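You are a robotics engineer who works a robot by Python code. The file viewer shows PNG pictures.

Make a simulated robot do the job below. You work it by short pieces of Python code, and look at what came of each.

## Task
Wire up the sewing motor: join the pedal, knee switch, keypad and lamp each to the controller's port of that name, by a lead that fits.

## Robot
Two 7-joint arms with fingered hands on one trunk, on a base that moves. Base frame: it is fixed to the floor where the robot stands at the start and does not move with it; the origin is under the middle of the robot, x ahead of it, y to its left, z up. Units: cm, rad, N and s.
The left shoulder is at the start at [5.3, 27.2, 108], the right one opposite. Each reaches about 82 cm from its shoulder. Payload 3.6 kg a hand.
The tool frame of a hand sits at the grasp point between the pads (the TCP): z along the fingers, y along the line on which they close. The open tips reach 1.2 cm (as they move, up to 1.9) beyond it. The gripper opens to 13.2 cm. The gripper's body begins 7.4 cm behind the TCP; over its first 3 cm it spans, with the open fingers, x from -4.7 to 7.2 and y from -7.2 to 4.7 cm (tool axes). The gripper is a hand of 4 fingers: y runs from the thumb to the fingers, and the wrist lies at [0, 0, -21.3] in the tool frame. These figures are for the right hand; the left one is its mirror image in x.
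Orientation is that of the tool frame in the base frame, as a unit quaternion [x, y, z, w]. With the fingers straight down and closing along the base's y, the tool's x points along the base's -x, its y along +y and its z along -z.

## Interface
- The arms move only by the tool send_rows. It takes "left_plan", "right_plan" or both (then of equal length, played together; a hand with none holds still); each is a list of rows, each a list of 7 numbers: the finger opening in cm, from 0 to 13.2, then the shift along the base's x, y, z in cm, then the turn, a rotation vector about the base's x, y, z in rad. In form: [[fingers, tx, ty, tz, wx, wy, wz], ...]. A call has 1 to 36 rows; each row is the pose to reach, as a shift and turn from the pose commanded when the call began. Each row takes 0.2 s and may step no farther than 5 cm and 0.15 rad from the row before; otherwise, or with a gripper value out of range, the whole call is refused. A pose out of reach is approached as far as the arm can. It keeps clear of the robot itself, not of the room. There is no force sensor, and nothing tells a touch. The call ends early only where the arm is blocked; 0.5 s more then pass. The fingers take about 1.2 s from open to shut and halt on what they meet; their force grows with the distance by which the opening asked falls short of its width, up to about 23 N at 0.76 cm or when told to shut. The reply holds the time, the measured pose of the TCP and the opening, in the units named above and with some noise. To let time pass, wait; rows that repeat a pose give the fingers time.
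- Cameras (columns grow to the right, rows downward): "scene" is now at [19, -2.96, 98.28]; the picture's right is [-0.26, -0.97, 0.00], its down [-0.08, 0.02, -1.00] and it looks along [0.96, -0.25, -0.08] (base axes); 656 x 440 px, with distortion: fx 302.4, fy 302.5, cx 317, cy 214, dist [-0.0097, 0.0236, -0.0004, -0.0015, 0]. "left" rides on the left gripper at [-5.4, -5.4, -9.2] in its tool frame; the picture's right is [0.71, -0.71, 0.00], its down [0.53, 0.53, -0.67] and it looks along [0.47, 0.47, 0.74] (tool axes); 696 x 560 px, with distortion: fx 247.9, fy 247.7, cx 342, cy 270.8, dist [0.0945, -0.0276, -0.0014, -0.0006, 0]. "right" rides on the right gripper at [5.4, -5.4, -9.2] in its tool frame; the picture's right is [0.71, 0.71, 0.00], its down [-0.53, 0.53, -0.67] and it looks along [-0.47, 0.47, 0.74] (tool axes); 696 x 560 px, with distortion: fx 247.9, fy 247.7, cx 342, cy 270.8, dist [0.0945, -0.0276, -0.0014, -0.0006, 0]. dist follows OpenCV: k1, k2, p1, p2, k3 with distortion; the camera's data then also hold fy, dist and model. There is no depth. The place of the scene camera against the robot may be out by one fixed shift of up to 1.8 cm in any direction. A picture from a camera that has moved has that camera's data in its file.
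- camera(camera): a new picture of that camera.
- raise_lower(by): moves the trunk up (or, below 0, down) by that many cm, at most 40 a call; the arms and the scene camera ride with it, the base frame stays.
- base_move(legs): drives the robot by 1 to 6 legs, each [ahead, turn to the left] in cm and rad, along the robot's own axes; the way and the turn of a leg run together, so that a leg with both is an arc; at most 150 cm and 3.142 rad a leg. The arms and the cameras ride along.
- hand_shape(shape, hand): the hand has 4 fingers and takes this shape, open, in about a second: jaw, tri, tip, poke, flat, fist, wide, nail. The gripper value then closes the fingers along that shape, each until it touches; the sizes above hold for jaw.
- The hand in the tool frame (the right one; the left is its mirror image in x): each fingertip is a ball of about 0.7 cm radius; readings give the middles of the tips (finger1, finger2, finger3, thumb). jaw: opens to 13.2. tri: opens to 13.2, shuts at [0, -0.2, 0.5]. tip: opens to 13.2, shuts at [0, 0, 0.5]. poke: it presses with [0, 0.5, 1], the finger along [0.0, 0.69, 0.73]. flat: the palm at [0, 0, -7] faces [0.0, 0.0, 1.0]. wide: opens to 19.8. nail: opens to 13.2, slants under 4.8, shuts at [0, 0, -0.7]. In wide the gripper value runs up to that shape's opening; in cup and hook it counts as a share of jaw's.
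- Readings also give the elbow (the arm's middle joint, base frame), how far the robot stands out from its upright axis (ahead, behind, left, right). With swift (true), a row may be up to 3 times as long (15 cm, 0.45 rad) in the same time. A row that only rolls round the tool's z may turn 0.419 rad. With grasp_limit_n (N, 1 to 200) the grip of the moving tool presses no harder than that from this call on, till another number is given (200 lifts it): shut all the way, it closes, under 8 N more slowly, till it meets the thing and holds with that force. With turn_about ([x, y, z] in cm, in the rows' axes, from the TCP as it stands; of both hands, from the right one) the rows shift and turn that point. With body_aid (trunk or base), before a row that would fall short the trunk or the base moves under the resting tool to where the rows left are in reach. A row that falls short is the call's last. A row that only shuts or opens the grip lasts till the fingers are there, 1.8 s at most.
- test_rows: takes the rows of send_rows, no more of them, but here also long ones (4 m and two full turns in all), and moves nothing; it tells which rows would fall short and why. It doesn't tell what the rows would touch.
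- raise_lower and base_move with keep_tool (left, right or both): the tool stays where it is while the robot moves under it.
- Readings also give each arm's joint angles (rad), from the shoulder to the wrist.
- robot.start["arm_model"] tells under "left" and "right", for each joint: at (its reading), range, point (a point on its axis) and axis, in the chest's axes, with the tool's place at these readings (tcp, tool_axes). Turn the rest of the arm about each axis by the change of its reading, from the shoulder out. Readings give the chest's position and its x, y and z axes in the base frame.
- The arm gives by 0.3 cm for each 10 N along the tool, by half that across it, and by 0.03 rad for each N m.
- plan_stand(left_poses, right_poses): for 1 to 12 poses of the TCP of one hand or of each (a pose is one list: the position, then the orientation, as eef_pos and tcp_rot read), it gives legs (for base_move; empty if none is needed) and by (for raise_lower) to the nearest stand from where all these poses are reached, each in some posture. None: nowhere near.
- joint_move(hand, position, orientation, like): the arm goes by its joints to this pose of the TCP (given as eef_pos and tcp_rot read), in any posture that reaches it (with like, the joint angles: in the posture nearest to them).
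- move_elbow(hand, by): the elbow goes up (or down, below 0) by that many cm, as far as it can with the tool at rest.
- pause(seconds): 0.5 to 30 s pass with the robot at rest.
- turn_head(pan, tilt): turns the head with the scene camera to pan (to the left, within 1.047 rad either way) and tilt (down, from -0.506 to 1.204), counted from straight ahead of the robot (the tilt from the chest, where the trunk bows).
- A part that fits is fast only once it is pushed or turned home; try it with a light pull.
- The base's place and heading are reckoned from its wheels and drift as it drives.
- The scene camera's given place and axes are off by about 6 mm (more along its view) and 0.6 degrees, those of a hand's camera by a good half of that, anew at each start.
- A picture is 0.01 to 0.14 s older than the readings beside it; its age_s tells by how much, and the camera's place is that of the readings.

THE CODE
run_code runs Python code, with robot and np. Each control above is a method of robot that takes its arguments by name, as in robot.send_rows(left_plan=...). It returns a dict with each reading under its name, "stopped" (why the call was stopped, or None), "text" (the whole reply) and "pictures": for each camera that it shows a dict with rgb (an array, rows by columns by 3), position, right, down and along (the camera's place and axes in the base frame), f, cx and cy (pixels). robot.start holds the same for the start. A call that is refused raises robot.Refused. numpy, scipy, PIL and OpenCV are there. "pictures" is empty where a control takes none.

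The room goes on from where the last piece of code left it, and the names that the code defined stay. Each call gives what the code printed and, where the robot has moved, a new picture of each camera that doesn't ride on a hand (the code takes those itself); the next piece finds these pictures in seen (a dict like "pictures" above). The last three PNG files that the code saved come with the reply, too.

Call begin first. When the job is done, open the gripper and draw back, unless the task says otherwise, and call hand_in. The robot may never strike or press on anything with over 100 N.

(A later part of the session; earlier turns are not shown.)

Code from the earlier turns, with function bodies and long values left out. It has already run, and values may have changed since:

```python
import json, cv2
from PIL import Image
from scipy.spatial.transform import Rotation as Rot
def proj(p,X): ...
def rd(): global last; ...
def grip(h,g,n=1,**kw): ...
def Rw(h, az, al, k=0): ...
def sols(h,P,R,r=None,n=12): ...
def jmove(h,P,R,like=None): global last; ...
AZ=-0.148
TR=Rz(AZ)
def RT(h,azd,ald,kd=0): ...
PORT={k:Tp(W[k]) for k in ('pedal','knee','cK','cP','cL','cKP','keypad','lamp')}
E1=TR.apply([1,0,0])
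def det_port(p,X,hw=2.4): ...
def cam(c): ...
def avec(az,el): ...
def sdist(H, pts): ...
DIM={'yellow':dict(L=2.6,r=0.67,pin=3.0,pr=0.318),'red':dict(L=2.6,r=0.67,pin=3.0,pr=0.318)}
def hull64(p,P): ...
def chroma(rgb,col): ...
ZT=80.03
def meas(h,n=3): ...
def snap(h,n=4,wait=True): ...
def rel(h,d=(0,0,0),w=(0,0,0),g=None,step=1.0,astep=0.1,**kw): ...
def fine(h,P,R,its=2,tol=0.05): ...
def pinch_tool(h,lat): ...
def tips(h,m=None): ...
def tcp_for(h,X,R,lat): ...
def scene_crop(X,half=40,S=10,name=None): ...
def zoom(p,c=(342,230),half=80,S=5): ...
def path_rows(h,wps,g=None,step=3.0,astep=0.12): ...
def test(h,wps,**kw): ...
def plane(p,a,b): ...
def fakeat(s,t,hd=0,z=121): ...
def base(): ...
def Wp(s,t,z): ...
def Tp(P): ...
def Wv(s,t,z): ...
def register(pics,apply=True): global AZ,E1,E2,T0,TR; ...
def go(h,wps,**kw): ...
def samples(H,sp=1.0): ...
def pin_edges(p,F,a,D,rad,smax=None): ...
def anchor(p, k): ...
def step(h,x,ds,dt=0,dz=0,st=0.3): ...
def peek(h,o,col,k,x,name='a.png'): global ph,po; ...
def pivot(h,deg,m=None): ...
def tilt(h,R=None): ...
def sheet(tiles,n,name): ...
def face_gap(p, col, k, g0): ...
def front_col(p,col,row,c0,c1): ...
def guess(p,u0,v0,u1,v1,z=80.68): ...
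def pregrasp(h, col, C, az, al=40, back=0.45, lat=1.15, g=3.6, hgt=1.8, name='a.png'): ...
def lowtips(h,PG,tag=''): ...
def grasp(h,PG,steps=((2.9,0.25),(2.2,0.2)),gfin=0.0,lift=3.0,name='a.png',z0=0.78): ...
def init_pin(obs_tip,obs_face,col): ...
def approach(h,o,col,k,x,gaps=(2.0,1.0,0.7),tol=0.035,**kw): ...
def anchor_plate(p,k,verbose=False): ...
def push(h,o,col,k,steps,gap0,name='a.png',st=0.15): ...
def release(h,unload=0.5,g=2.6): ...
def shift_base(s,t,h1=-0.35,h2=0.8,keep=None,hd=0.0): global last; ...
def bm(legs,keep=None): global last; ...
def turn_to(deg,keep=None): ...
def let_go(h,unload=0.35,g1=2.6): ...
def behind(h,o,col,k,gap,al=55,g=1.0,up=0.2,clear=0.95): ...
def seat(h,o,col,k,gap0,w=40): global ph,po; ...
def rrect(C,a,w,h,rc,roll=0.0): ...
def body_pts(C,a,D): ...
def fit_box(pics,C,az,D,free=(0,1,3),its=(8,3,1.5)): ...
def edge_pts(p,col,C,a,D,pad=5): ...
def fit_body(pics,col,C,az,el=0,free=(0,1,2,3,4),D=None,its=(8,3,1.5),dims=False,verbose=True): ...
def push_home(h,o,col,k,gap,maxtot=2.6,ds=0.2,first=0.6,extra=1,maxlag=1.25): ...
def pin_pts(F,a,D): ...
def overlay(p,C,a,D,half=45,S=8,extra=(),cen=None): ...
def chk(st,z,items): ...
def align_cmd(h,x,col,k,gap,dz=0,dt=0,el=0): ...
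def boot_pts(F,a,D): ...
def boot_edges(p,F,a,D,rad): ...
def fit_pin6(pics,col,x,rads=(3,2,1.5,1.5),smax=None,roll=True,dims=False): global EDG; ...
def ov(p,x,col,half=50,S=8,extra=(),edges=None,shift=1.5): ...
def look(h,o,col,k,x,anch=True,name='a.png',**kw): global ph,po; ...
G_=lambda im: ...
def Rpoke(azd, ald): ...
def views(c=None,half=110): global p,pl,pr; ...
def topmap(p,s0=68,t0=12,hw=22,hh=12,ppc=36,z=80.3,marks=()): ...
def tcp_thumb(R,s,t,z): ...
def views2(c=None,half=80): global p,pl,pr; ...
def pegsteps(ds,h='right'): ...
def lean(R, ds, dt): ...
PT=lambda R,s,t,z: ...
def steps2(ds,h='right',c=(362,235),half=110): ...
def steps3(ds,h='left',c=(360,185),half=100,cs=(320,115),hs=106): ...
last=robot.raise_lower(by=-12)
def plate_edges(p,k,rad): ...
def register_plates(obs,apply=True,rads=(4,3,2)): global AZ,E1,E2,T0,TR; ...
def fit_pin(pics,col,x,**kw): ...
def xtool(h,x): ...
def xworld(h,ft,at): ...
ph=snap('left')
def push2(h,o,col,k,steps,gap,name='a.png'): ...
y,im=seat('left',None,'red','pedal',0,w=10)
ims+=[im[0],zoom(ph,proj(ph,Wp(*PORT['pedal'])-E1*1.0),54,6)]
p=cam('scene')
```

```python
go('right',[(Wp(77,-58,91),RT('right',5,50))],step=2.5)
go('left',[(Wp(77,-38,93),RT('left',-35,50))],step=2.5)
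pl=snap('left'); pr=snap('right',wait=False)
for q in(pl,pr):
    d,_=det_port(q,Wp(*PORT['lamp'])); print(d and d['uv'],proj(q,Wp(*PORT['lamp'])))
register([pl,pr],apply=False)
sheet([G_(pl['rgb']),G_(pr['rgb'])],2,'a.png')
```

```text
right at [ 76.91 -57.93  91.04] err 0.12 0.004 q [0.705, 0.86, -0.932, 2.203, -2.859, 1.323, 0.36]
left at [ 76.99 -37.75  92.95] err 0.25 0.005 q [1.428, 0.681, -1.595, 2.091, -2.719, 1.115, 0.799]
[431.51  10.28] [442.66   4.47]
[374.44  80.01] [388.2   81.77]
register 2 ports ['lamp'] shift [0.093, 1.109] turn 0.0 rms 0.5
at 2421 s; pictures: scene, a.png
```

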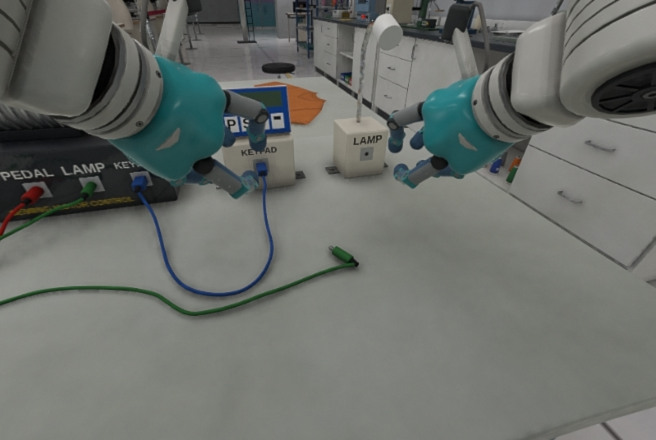

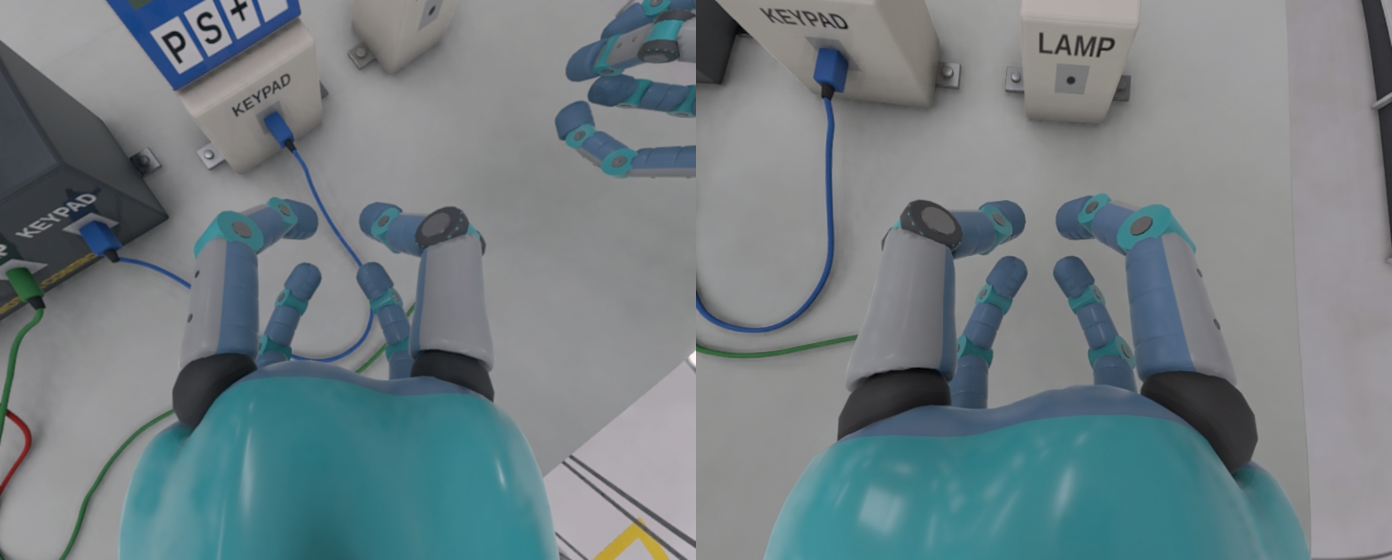

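```python
register([pl,pr])
register_plates([(pl,'cKP'),(pl,'keypad'),(pr,'keypad'),(pr,'lamp')],rads=(3,2,2))
last=robot.move_elbow(hand='right',by=9); print(last['right_joint angles'],Tp(np.array(last['right_elbow'])))
p=cam('scene'); print(Tp(p['position']))
im=zoom(p,(375,90),90,5); 
def mark(im,p,c,half,S,pts):
    for X in pts:
        u=(proj(p,Wp(*X))-[int(c[0])-half,int(c[1])-half]+.5)*S; cv2.drawMarker(im,(int(u[0]),int(u[1])),(255,0,255),cv2.MARKER_CROSS,12,1)
    return im
mark(im,p,(375,90),90,5,[PORT['lamp'],(87,-60.26,99.5),(87,-60.26,102),(87,-60.26,105),(92,-60.26,105)])
Image.fromarray(im).save('a.png')
```

```text
register 2 ports ['lamp'] shift [0.093, 1.109] turn 0.0 rms 0.5
register 2 ports ['lamp'] shift [0.003, -0.004] turn 0.0 rms 0.49
plates [86, 70, 106, 121] shift [0.068, -0.041, -0.043] turn deg -0.05 med 0.19
plates [88, 74, 108, 120] shift [0.003, -0.0, -0.047] turn deg 0.01 med 0.22
plates [88, 73, 108, 120] shift [0.002, -0.0, -0.05] turn deg -0.0 med 0.23
[1.086, 1.005, -1.393, 2.21, -2.838, 1.208, 0.745] [ 51.66 -87.31 111.61]
[ 47.81 -39.59 104.55]
at 2422 s; pictures: scene, a.png
```

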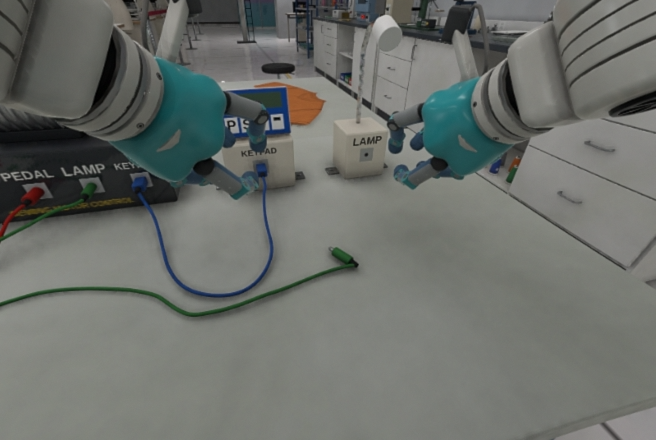

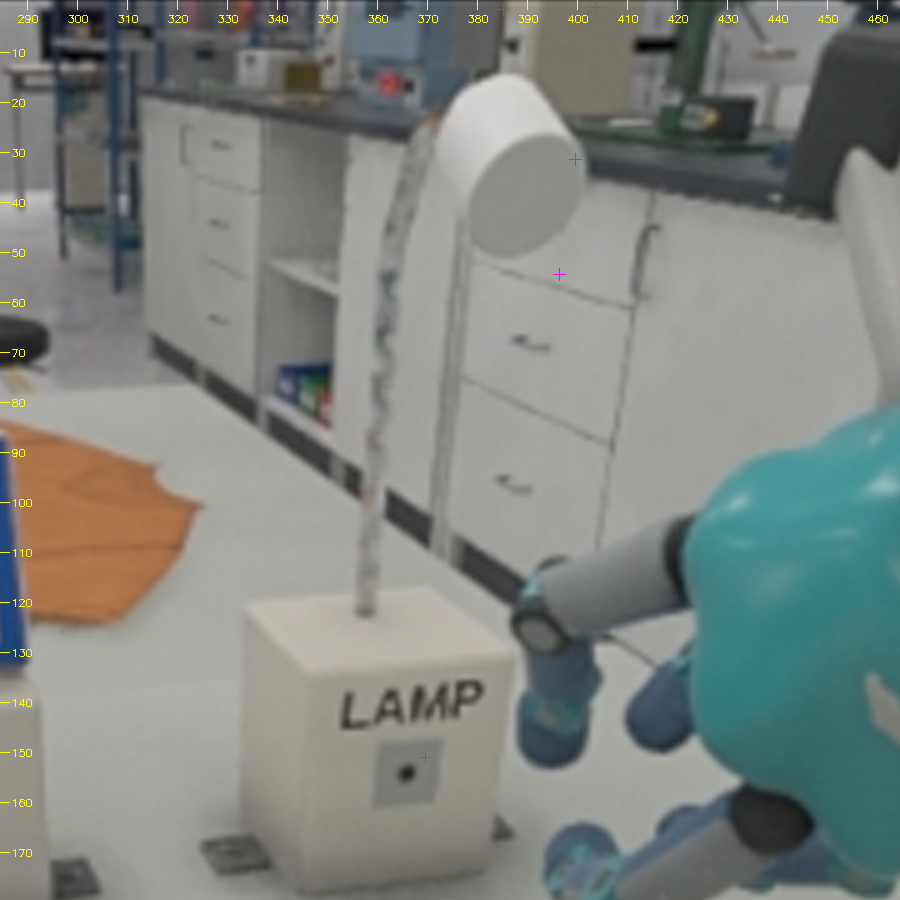

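```python
def RTr(h,az,al,roll):  # roll>0: camera leans to the right
    return Rot.from_rotvec(avec(AZ+np.radians(az),0)*np.radians(roll))*RT(h,az,al)
Rh=RTr('right',0,44,25); print(TR.inv().apply(Rh.apply([5.4,-5.4,-9.2])))
for nm,P,R in(('pick',(72.5,-49.4,81.7),RT('right',27,47)),('hold',(90,-60.7,85.5),Rh),('pre',(84,-60.7,86),Rh)):
    print(nm,[(q.round(2).tolist(),round(m,2),Tp(el).round(0).tolist()) for q,m,el in sols('right',Wp(*P),R)[:3]])
test('right',[(Wp(71.5,-50,88),RT('right',27,47)),(Wp(72.5,-49.4,81.7),RT('right',27,47)),(Wp(74,-52,86),RT('right',20,45)),(Wp(84,-60.7,86),Rh),(Wp(90,-60.7,85.5),Rh)])
test('left',[(Wp(80,-45,92),RT('left',-60,55)),(Wp(83.5,-49.8,88),RT('left',-65,55))])
```

```text
[-0.9  -5.04 10.81]
pick [([0.08, 0.08, -0.42, 2.03, 0.18, -1.22, 2.27], np.float64(0.48), [33.0, -66.0, 86.0]), ([1.28, 0.76, -1.87, 2.06, 0.07, -0.92, -2.19], np.float64(0.45), [57.0, -81.0, 112.0])]
hold [([1.37, 0.86, -1.8, 1.5, 0.46, -0.33, -1.96], np.float64(0.76), [57.0, -82.0, 116.0]), ([0.86, 0.77, -0.99, 1.5, -2.37, 0.66, 0.28], np.float64(0.5), [52.0, -83.0, 104.0]), ([0.54, 0.02, 0.11, 1.48, 0.38, -1.19, 2.48], np.float64(0.42), [48.0, -66.0, 91.0])]
pre [([1.27, 1.0, -1.69, 1.79, 0.33, -0.5, -1.94], np.float64(0.73), [53.0, -86.0, 115.0]), ([0.37, 0.03, 0.05, 1.76, 0.38, -1.29, 2.54], np.float64(0.43), [43.0, -66.0, 88.0]), ([0.68, 0.83, -0.85, 1.78, -2.5, 0.79, 0.34], np.float64(0.36), [47.0, -86.0, 101.0])]
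17 rows: right hand would fall short: row 7 (row 7: joint 5 at its end (1 is at the shoulder); short by 2.0 cm and 0.0 rad; another posture of the arm reaches the last pose; with body_aid the robot looks for a place from which the rows are in reach)
right fingertips at the last pose, as now bent (base frame): [[79.0, -76.8, 85.4], [77.3, -75.7, 83.7], [77.7, -73.3, 84.9], [79.5, -74.4, 86.6]]
7 rows: every row is in reach
left fingertips at the last pose, as now bent (base frame): [[75.4, -64.2, 89.1], [75.0, -62.4, 86.4], [71.7, -63.3, 86.3], [72.1, -65.1, 89.2]]
at 2422 s; pictures: scene
```

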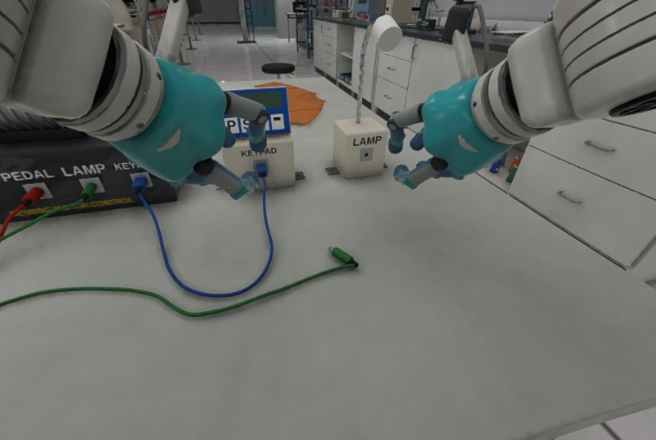

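```python
go('left',[(Wp(72,-22,98),RT('left',-40,40))],step=3)
go('right',[(Wp(70,-58,100),RT('right',10,50))],step=3)
Rg=RT('right',27,47)
print([(q.round(2).tolist(),round(m,2)) for q,m,el in sols('right',Wp(70,-53,98),Rg)[:4]])
jmove('right',Wp(70,-53,98),Rg,like=[1.3,0.9,-1.7,2.3,0.1,-1.2,-2.2])
test('right',[(Wp(71.5,-50,88),Rg),(Wp(72.5,-49.4,81.7),Rg),(Wp(74,-52,86),RT('right',20,45)),(Wp(84,-60.7,86),Rh),(Wp(90,-60.7,85.5),Rh)])
```

```text
left at [ 71.93 -22.22  98.15] err 0.27 0.001 q [1.573, 1.344, -1.689, 2.484, -2.365, 0.833, 0.463]
right at [ 70.38 -57.93  99.96] err 0.39 0.0 q [0.557, 0.663, -0.506, 2.508, -2.716, 1.728, 0.023]
[([0.4, 0.25, -0.31, 2.42, 0.42, -1.79, 2.56], np.float64(0.1)), ([0.89, 0.98, -0.94, 2.44, -2.49, 1.28, 0.21], np.float64(0.07)), ([1.71, 1.1, -1.87, 2.45, 0.45, -0.9, -2.26], np.float64(0.06))]
right None [59.64, -63.69, 97.9] [1.6, 1.129, -1.724, 2.459, 0.525, -0.942, -2.384] [35.72, -93.01, 124.22]
17 rows: every row is in reach
right fingertips at the last pose, as now bent (base frame): [[78.9, -76.9, 85.6], [77.1, -75.7, 83.9], [77.6, -73.3, 85.0], [79.3, -74.5, 86.7]]
at 2432 s; pictures: scene
```

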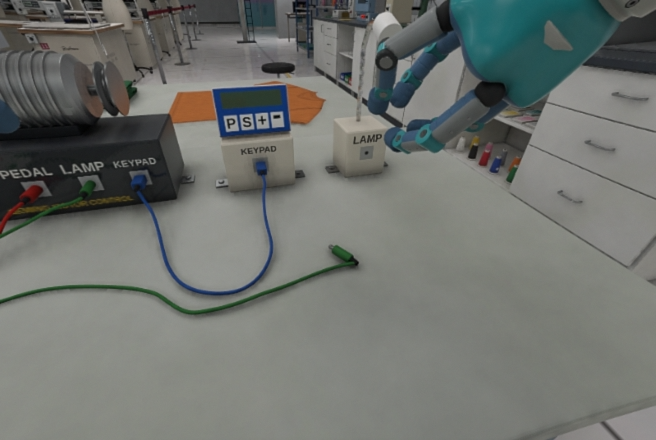

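```python
h='right'; o='left'
go(h,[(Wp(71.3,-49.8,89),Rg),(Wp(71.5,-49.6,85.5),Rg)],g=3.0,step=2)
ph=snap(h,3)
xb=fit_body([ph],'green',Wp(73,-48.8,ZT+0.55),AZ+np.radians(27),free=(0,1,3),its=(25,10,3,1.5))
sheet([overlay(ph,xb[:3],avec(xb[3],0),DIM['green'],half=80,S=5)],1,'a.png')
```

```text
right at [ 71.32 -49.71  85.53] err 0.21 0.006 q [1.279, 0.843, -1.765, 2.196, 0.168, -0.988, -2.311]
fit [72.858, -49.651, 80.58] az 30.64 el 0.0 L,r [2.6, 0.55] rms 0.37 [209]
at 2434 s; pictures: scene, a.png
```

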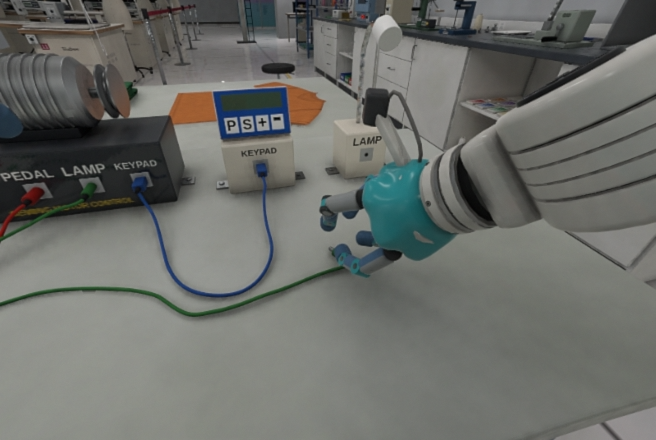

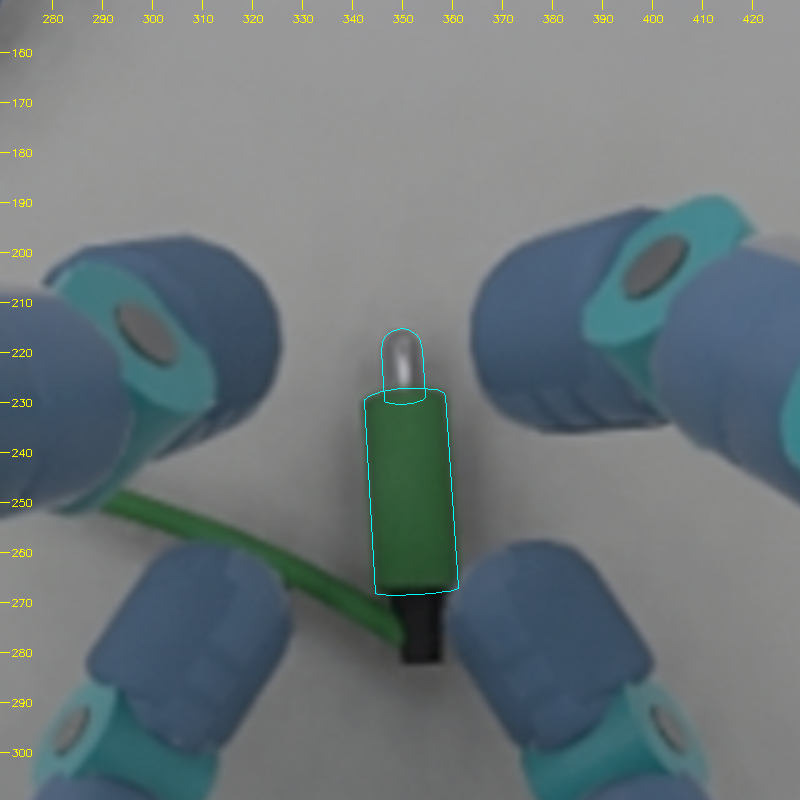

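```python
Image.fromarray(topmap(ph,71,-46,8,6,60,z=80.3)).save('b.png')
Rv=RT(h,15,0)
go(h,[(Wp(71,-46,86),RT(h,20,20)),(Wp(70.9,-45.0,83.5),Rv)],step=2)
ph=snap(h,2); T=tips(h); print(T)
sheet([topmap(ph,71,-46,8,6,60,z=80.25,marks=[tuple(t[:2]) for t in T])],1,'a.png')
```

```text
right at [ 71.08 -44.81  83.66] err 0.31 0.008 q [1.548, 0.452, -1.705, 1.592, 1.56, -1.134, -2.845]
[[ 72.86 -45.96  83.02]
 [ 69.98 -46.66  83.05]
 [ 69.16 -43.78  83.08]
 [ 72.08 -43.1   83.  ]]
at 2438 s; pictures: scene, b.png, a.png
```

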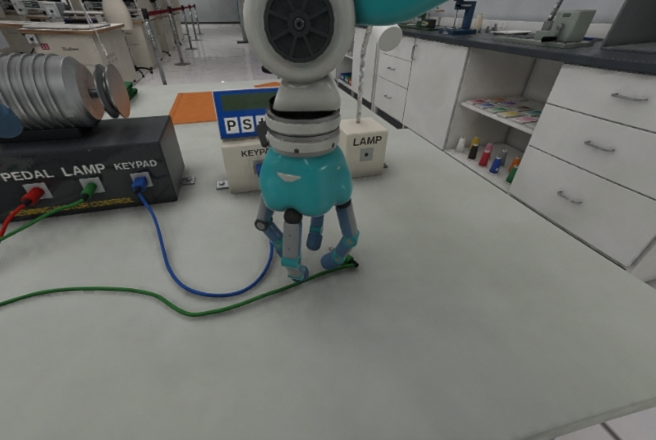

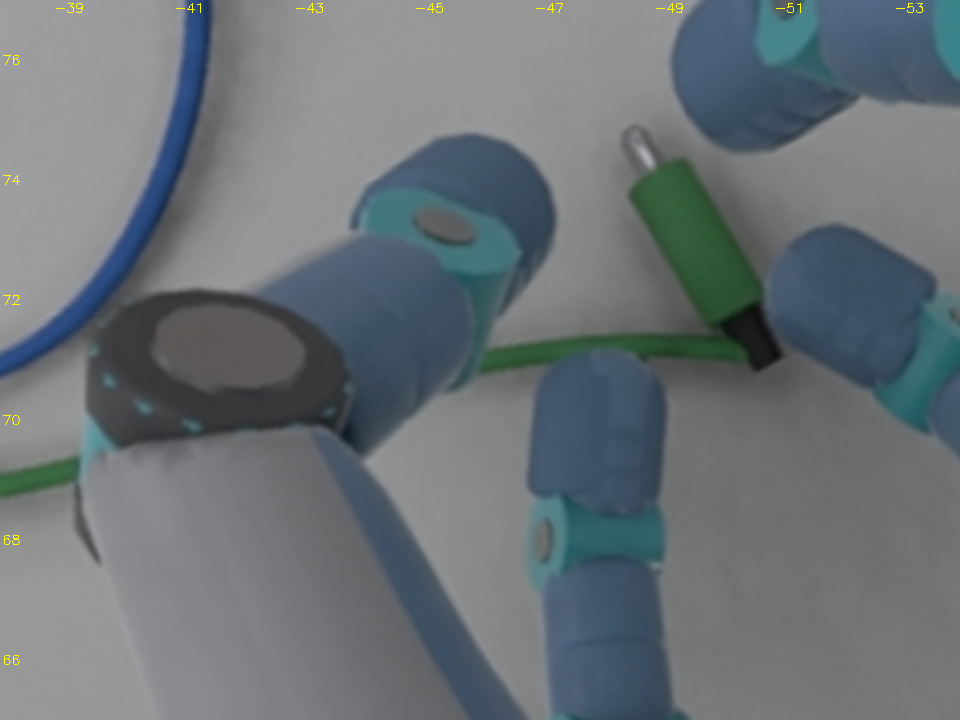

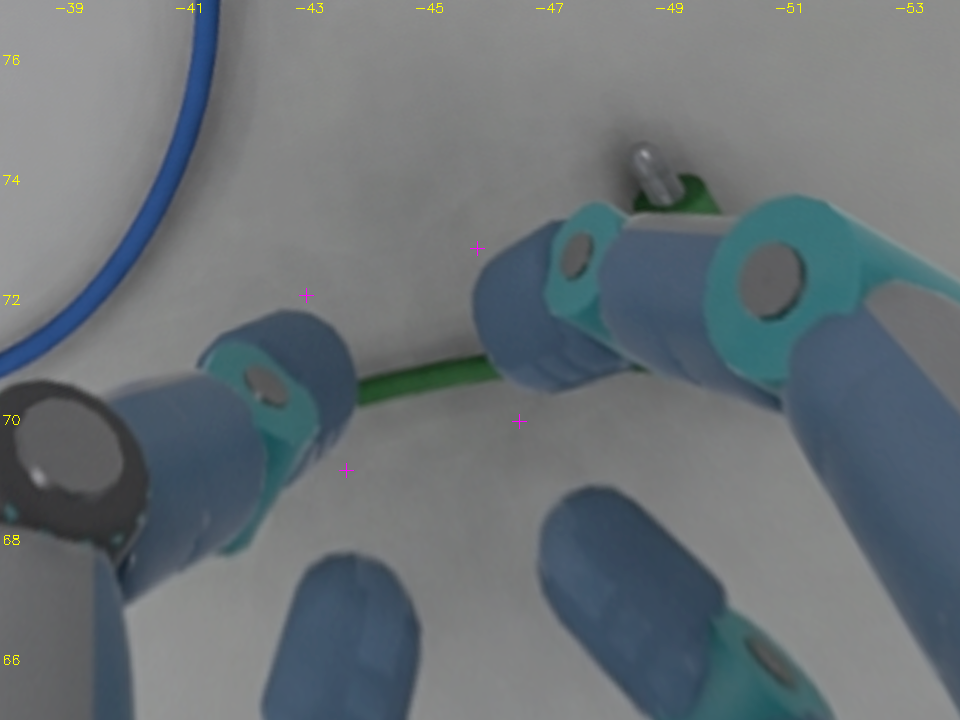

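```python
rel(h,Wv(-0.1,0,ZT+0.76-T[:,2].mean()),step=0.4); print(tips(h)[:,2]-ZT)
rel(h,Wv(-4,-0.3,0),step=0.4); p1=cam('scene'); rel(h,Wv(-3.2,-2.2,0),step=0.4); p2=cam('scene')
rel(h,Wv(0.5,0,0),step=0.3); rel(h,Wv(0,0,5),step=0.8)
go(h,[(Wp(70,-50.5,88),RT(h,25,35))],step=2)
ph=snap(h,3); p=cam('scene')
sheet([topmap(q,70,-47,10,9,32,z=80.3) for q in(p1,p2,ph)],3,'a.png')
```

```text
[0.82 0.85 0.89 0.81]
right at [ 69.97 -50.4   87.91] err 0.14 0.003 q [1.466, 0.848, -1.778, 2.229, 0.581, -0.997, -2.393]
at 2451 s; pictures: scene, a.png
```

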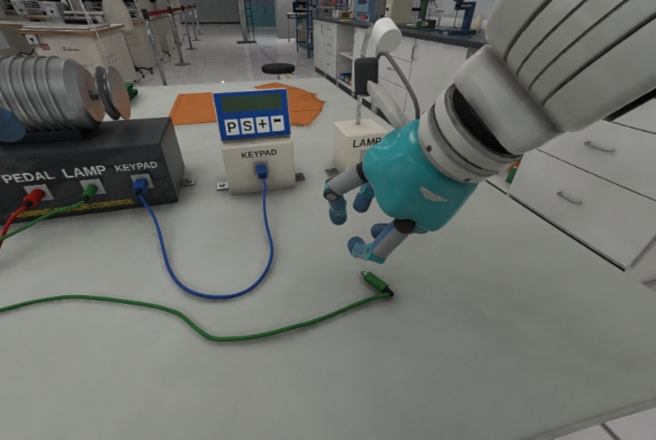

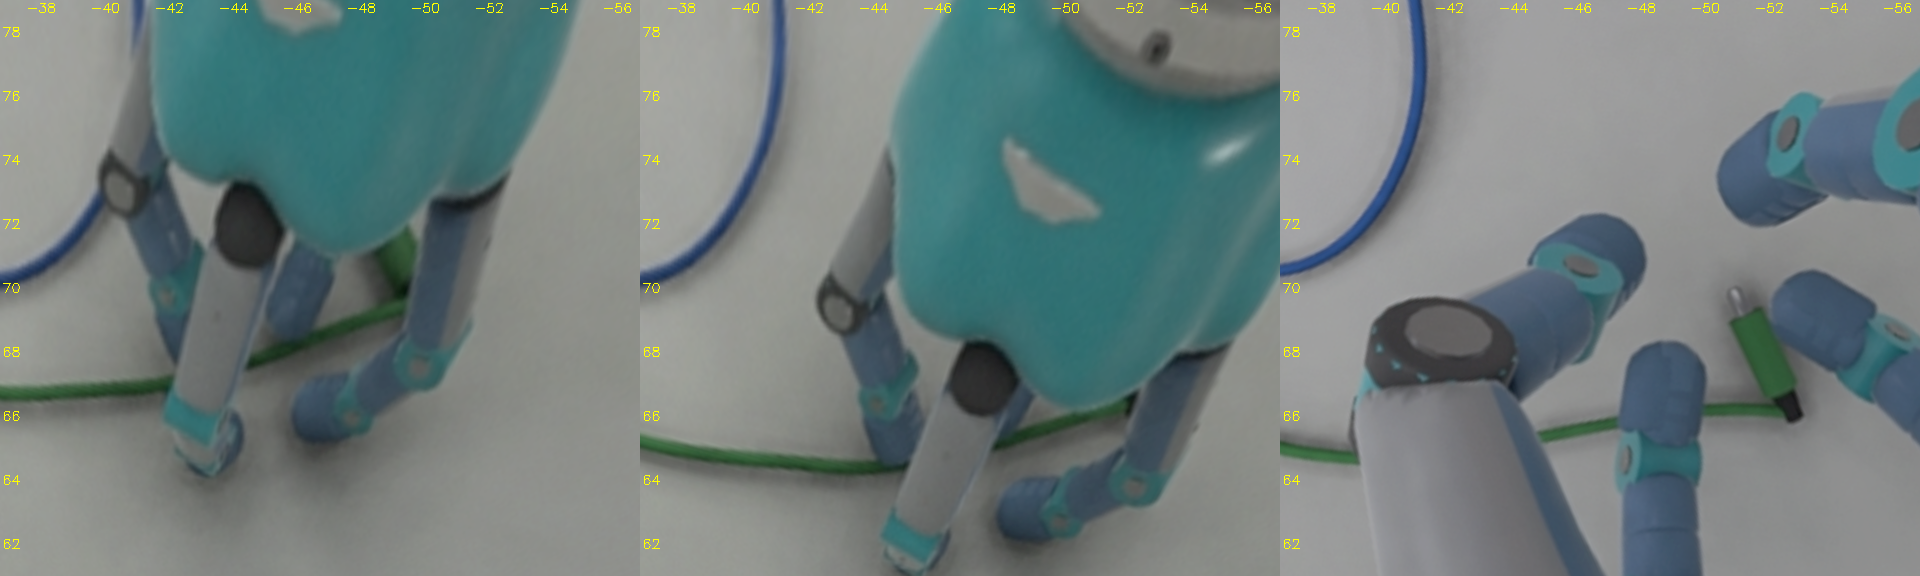

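```python
go(h,[(Wp(66.8,-52.2,85.5),RT(h,24,42))],step=2)
ph=snap(h,3); xb=fit_body([ph],'green',Wp(67.9,-51.8,ZT+0.55),AZ+np.radians(24),free=(0,1,3),its=(25,10,3,1.5))
PG=pregrasp(h,'green',xb[:3],xb[3],al=42,back=1.4,lat=1.05,g=3.0,name='b.png')
grasp(h,PG,steps=((2.6,0.15),(2.1,0.17),(1.5,0.2)),gfin=0.8,z0=0.8,lift=2.0)
```

```text
right at [ 66.83 -51.93  85.48] err 0.27 0.005 q [1.278, 0.901, -1.813, 2.342, 0.204, -1.094, -2.269]
fit [67.909, -52.011, 80.58] az 25.88 el 0.0 L,r [2.6, 0.55] rms 0.22 [216]
right at [ 68.59 -51.95  84.3 ] err 0.27 0.004 q [1.283, 0.89, -1.82, 2.262, 0.213, -1.011, -2.299]
fine right residual [-0.02  0.06 -0.08] [0.004, 0.005, -0.003]
fit [68.037, -52.029, 80.58] az 25.74 el 0.0 L,r [2.6, 0.55] rms 0.3 [243]
fine right residual [0.03 0.06 0.01] [-0.002, -0.004, 0.002]
fit [67.99, -51.986, 80.58] az 26.03 el 0.0 L,r [2.6, 0.55] rms 0.29 [244]
low tips: along -0.18 lateral -0.01 z [2.33 2.33] q [1.265, 0.874, -1.824, 2.244, 0.195, -1.011, -2.293]
down low tips: along -0.48 lateral 0.12 z [0.79 0.75] half span 1.46 gap 2.98 [ 2.12 -0.01  0.54 -0.01  2.05  0.5  -2.11  0.02  0.52  0.01 -2.11  0.5 ]
2.6 low tips: along -0.24 lateral 0.15 z [0.7  0.76] half span 1.4 gap 2.51 [ 2.02  0.02  0.43  0.01  1.96  0.54 -1.97 -0.01  0.45  0.01 -1.93  0.59]
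2.1 low tips: along -0.09 lateral 0.22 z [0.8  0.85] half span 1.18 gap 1.94 [ 1.61 -0.01  0.51 -0.03  1.68  0.48 -1.65 -0.02  0.47 -0.02 -1.67  0.52]
1.5 low tips: along -0.1 lateral 0.06 z [0.64 0.58] half span 1.06 gap 1.35 [ 1.33  0.    0.53  0.08  1.51  0.53 -1.49  0.07  0.54 -0.02 -1.45  0.54]
shut low tips: along -0.0 lateral 0.17 z [0.68 0.66] half span 0.94 gap 1.15 [ 0.42 -0.02  0.1   0.01  1.28  0.49 -1.31 -0.05  0.54 -0.04 -0.6   0.23]
lifted low tips: along -0.1 lateral 0.06 z [2.41 2.36] half span 0.95 gap 1.04 [ 0.5   0.02  0.2  -0.06  1.37  0.55 -1.42  0.04  0.6   0.   -0.76  0.4 ]
at 2476 s; pictures: scene, b.png, a.png
```

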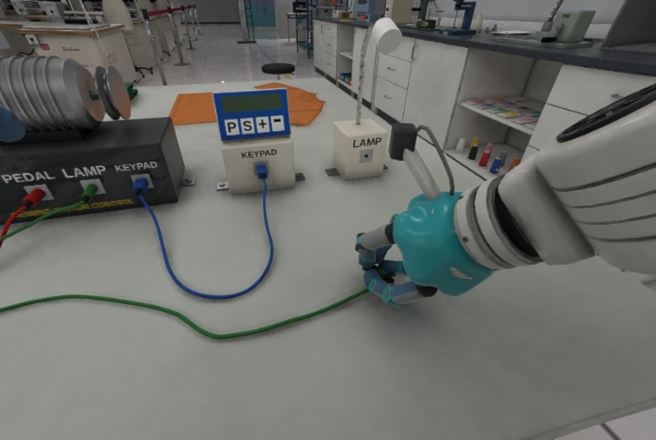

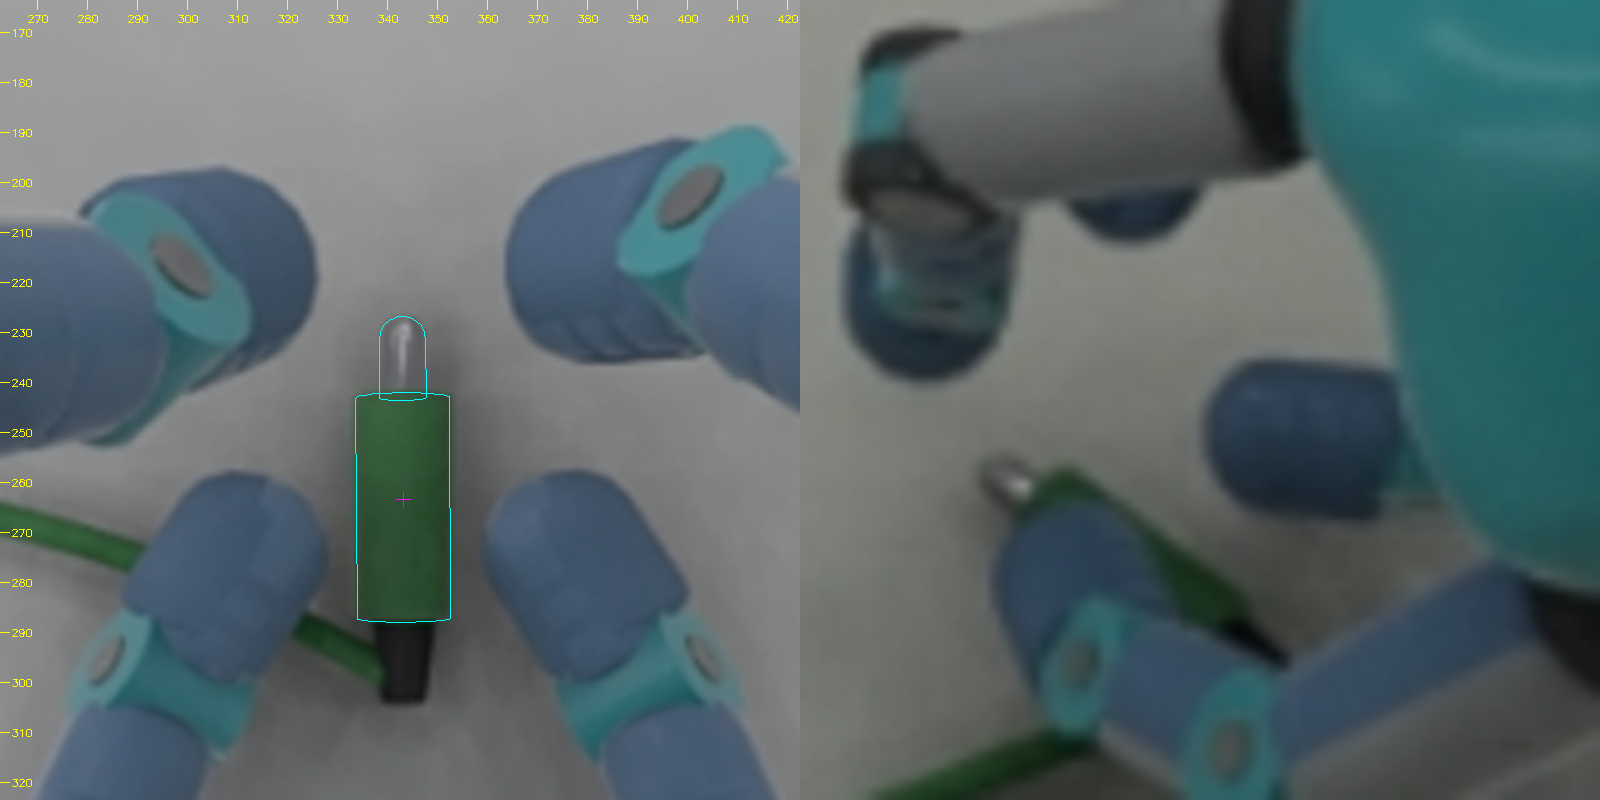

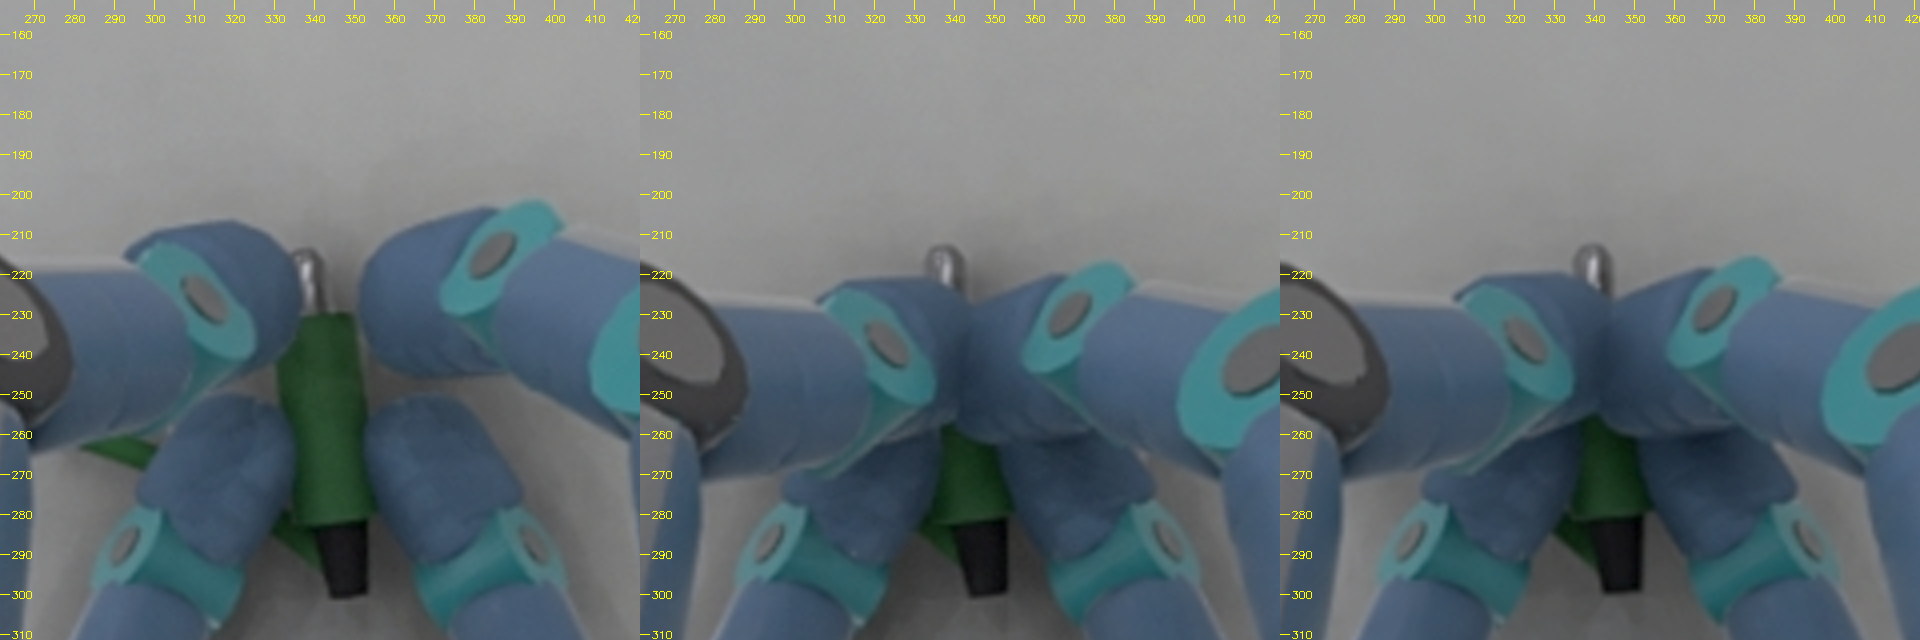

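```python
test(h,[(Wp(72,-57,86),RT(h,0,42)),(Wp(80,-59,84),RT(h,-20,42)),(Wp(80,-59,81.8),RT(h,-20,47))])
go(h,[(Wp(71,-57,86),RT(h,0,42)),(Wp(80,-59,83.5),RT(h,-20,42))],step=1.0)
go('left',[(Wp(78,-40,94),RT('left',-55,50)),(Wp(80,-47,89),RT('left',-70,55))],g=2.6,step=2.5)
ph=snap(h,2); po=snap(o,2,wait=False); sheet([zoom(ph,(342,260),110,4),zoom(po,proj(po,Wp(79,-59,82.5)),110,4)],2,'a.png')
```

```text
8 rows: every row is in reach
right fingertips at the last pose, as now bent (base frame): [[68.5, -72.0, 81.9], [67.6, -72.2, 80.6], [68.7, -70.5, 80.6], [69.2, -71.3, 82.0]]
right at [ 80.09 -58.9   83.57] err 0.15 0.002 q [1.253, 0.703, -1.623, 1.827, 0.51, -1.354, -2.005]
left at [ 80.06 -46.88  88.8 ] err 0.24 0.007 q [1.393, 0.572, -1.662, 1.611, -2.484, 0.279, 0.108]
at 2484 s; pictures: scene, a.png
```

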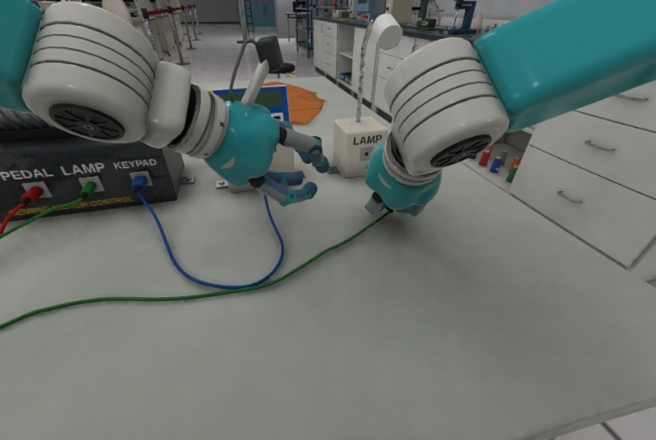

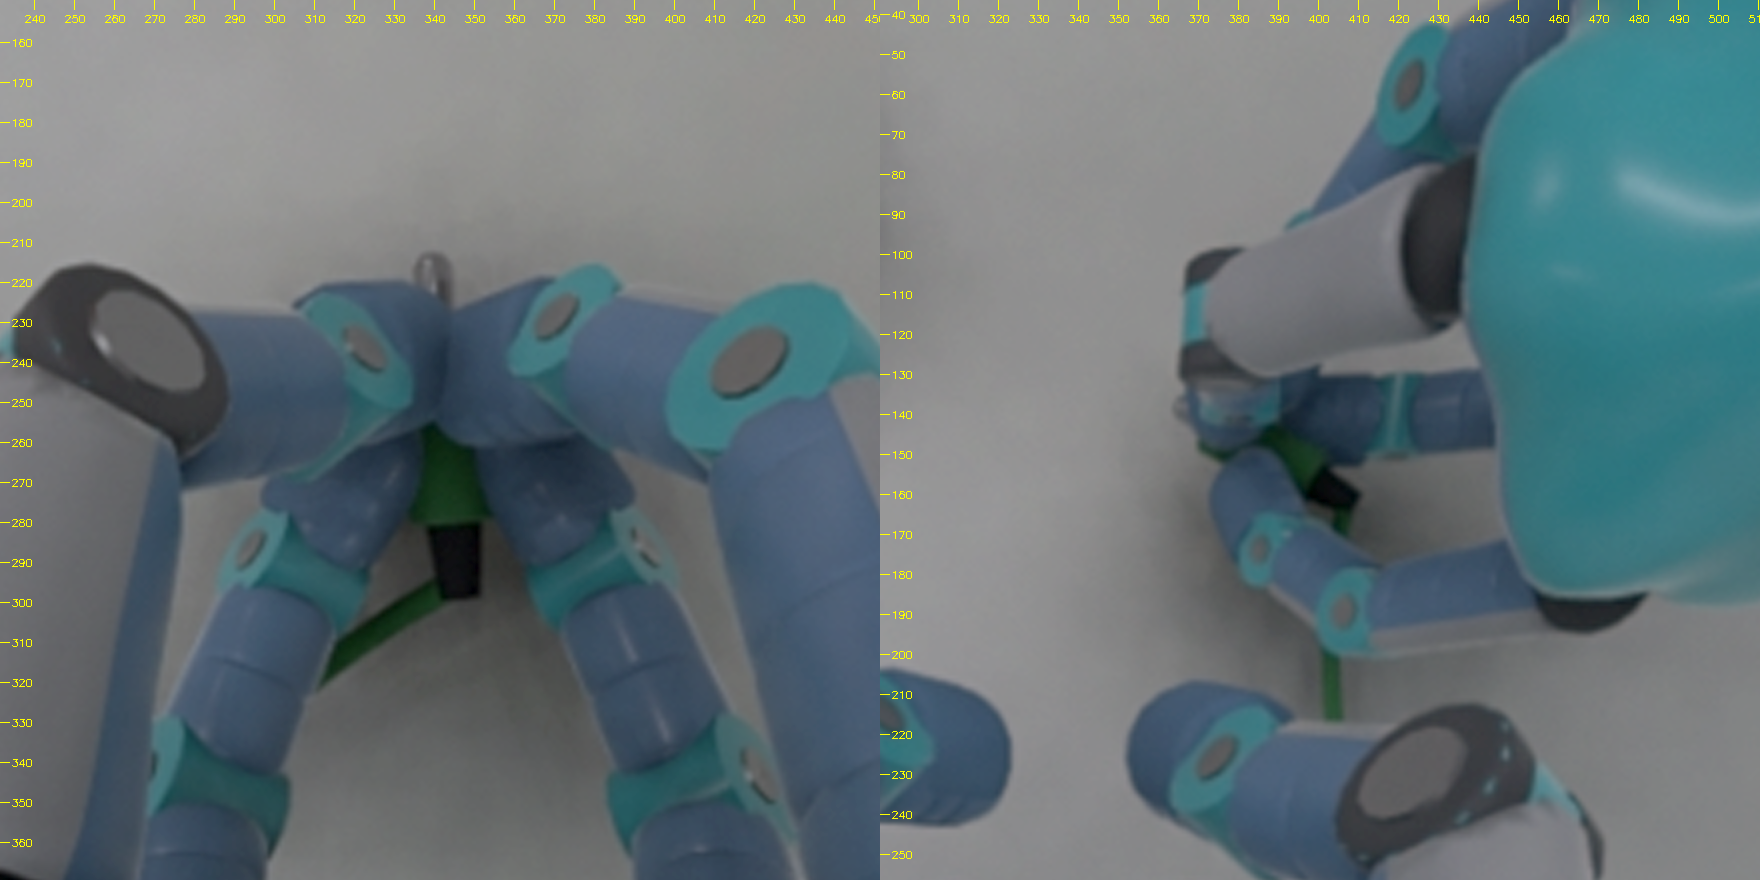

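```python
T=tips(h); rel(h,[0,0,ZT+0.8-T[1:3,2].mean()],step=0.3); T=tips(h); print(T[1:3,2]-ZT)
C=Wp(*T[1:3].mean(0)); C[2]=ZT+0.55
rel(h,[0,0,0.1],g=1.7); rel(h,[0,0,0.2],g=2.3); rel(h,[0,0,0.15],g=2.8)
ph=snap(h,3); xb=fit_body([ph],'green',C,AZ+np.radians(-18),free=(0,1,3),its=(12,6,3,1.5))
PG=dict(C=xb[:3],a=avec(xb[3],0)); m,mid=lowtips(h,PG,'open')
Rn=Rw(h,xb[3],np.radians(48)); tgt=PG['C']-PG['a']*1.15; tgt[2]=ZT+0.82
Pn=tgt-Rn.apply(m[1].inv().apply(mid-m[0])); go(h,[(Pn,Rn)],step=0.2,astep=0.03)
ph=snap(h,3); xb=fit_body([ph],'green',xb[:3],xb[3],free=(0,1,3),its=(6,3,1.5)); PG=dict(C=xb[:3],a=avec(xb[3],0)); m,mid=lowtips(h,PG,'moved')
po=snap(o,2)
sheet([overlay(ph,xb[:3],PG['a'],DIM['green'],half=80,S=5,cen=xb[:3]),overlay(po,xb[:3],PG['a'],DIM['green'],half=80,S=5)],2,'a.png')
```

```text
[0.88 0.73]
fit [79.817, -58.799, 80.58] az -17.97 el 0.0 L,r [2.6, 0.55] rms 0.4 [271]
open low tips: along -0.4 lateral -0.12 z [0.87 0.85] half span 1.5 gap 2.85 [ 2.03 -0.05  0.47  0.06  2.09  0.53 -2.08  0.    0.52  0.05 -2.08  0.51]
right at [ 79.15 -58.63  82.38] err 0.17 0.003 q [1.222, 0.682, -1.679, 1.866, 0.342, -1.407, -1.925]
fit [79.855, -58.58, 80.58] az -17.99 el 0.0 L,r [2.6, 0.55] rms 0.34 [264]
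moved low tips: along -1.23 lateral -0.14 z [0.86 0.85] half span 1.5 gap 2.85 [ 2.03 -0.05  0.47  0.06  2.09  0.53 -2.08  0.    0.52  0.05 -2.08  0.51]
at 2497 s; pictures: scene, a.png
```

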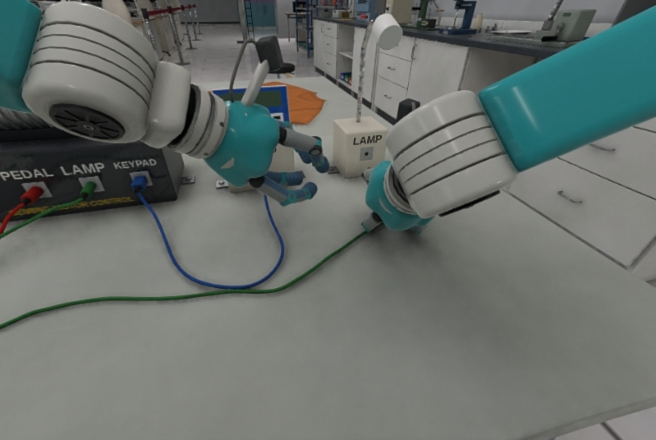

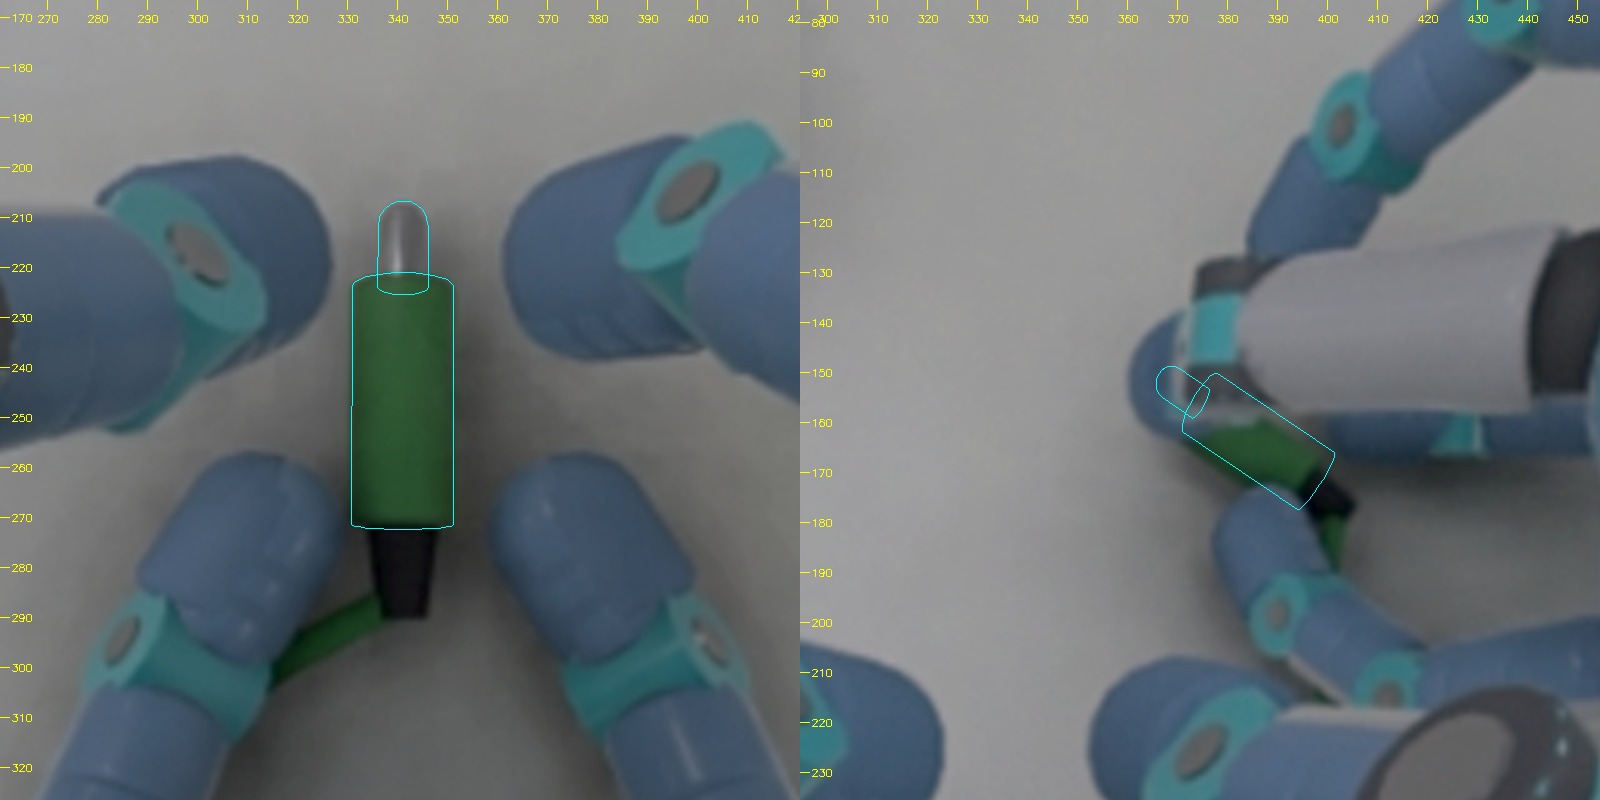

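```python
lt=np.cross([0,0,1],PG['a']); rel(h,lt*0.12+[0,0,-0.08])
for g,dz in((2.2,-0.25),(1.8,-0.2),(1.45,-0.16),(1.1,-0.06)):
    rel(h,[0,0,dz],g=g); lowtips(h,PG,str(g))
grip(h,0.3,n=2); lowtips(h,PG,'shut')
rel(h,[0,0,2],step=0.5); lowtips(h,PG,'up')
Rh=RTr(h,0,45,25)
go(h,[(Wp(81,-60,85),RT(h,-8,46)),(Wp(84,-60.7,85.6),Rh)],step=1.0,astep=0.08)
go(o,[(Wp(82.5,-49.5,88),RT('left',-68,56))],step=1.0)
ph=snap(h); po=snap(o,wait=False); p=cam('scene')
P,R,_=meas(h); x=np.r_[P+Wv(1.6,0.5,-1.2),AZ,0.0]
sheet([ov(q,x,'green',half=66,S=7,shift=0.3) for q in(po,ph)],2,'a.png'); sheet([zoom(p,(390,100),100,4)],1,'b.png')
```

```text
2.2 low tips: along -1.01 lateral -0.0 z [0.81 0.76] half span 1.25 gap 2.21 [ 1.8   0.03  0.49 -0.05  1.75  0.49 -1.79 -0.04  0.61  0.   -1.78  0.56]
1.8 low tips: along -1.09 lateral -0.11 z [0.77 0.75] half span 1.13 gap 1.87 [ 1.49  0.05  0.47  0.    1.59  0.45 -1.58 -0.01  0.52  0.   -1.55  0.54]
1.45 low tips: along -0.99 lateral 0.02 z [0.74 0.74] half span 0.99 gap 1.46 [ 1.16 -0.05  0.4  -0.03  1.44  0.51 -1.45  0.04  0.51  0.   -1.28  0.48]
1.1 low tips: along -0.92 lateral 0.0 z [0.75 0.74] half span 1.01 gap 1.13 [ 1.17 -0.02  0.46  0.02  1.43  0.59 -1.41  0.01  0.61  0.01 -1.23  0.52]
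shut low tips: along -0.89 lateral 0.01 z [0.85 0.83] half span 0.85 gap 1.08 [ 0.1   0.01  0.01  0.    1.21  0.5  -1.24  0.06  0.48  0.03 -0.7   0.21]
up low tips: along -0.84 lateral 0.11 z [2.35 2.31] half span 0.83 gap 1.04 [ 0.1   0.01  0.01 -0.01  1.17  0.51 -1.24  0.06  0.48  0.03 -0.7   0.21]
right at [ 84.03 -60.79  85.76] err 0.19 0.003 q [1.175, 1.011, -1.576, 1.799, 0.356, -0.536, -2.042]
left at [ 82.69 -49.51  88.05] err 0.2 0.007 q [1.396, 0.468, -1.669, 1.433, -2.445, 0.215, 0.091]
at 2523 s; pictures: scene, a.png, b.png
```

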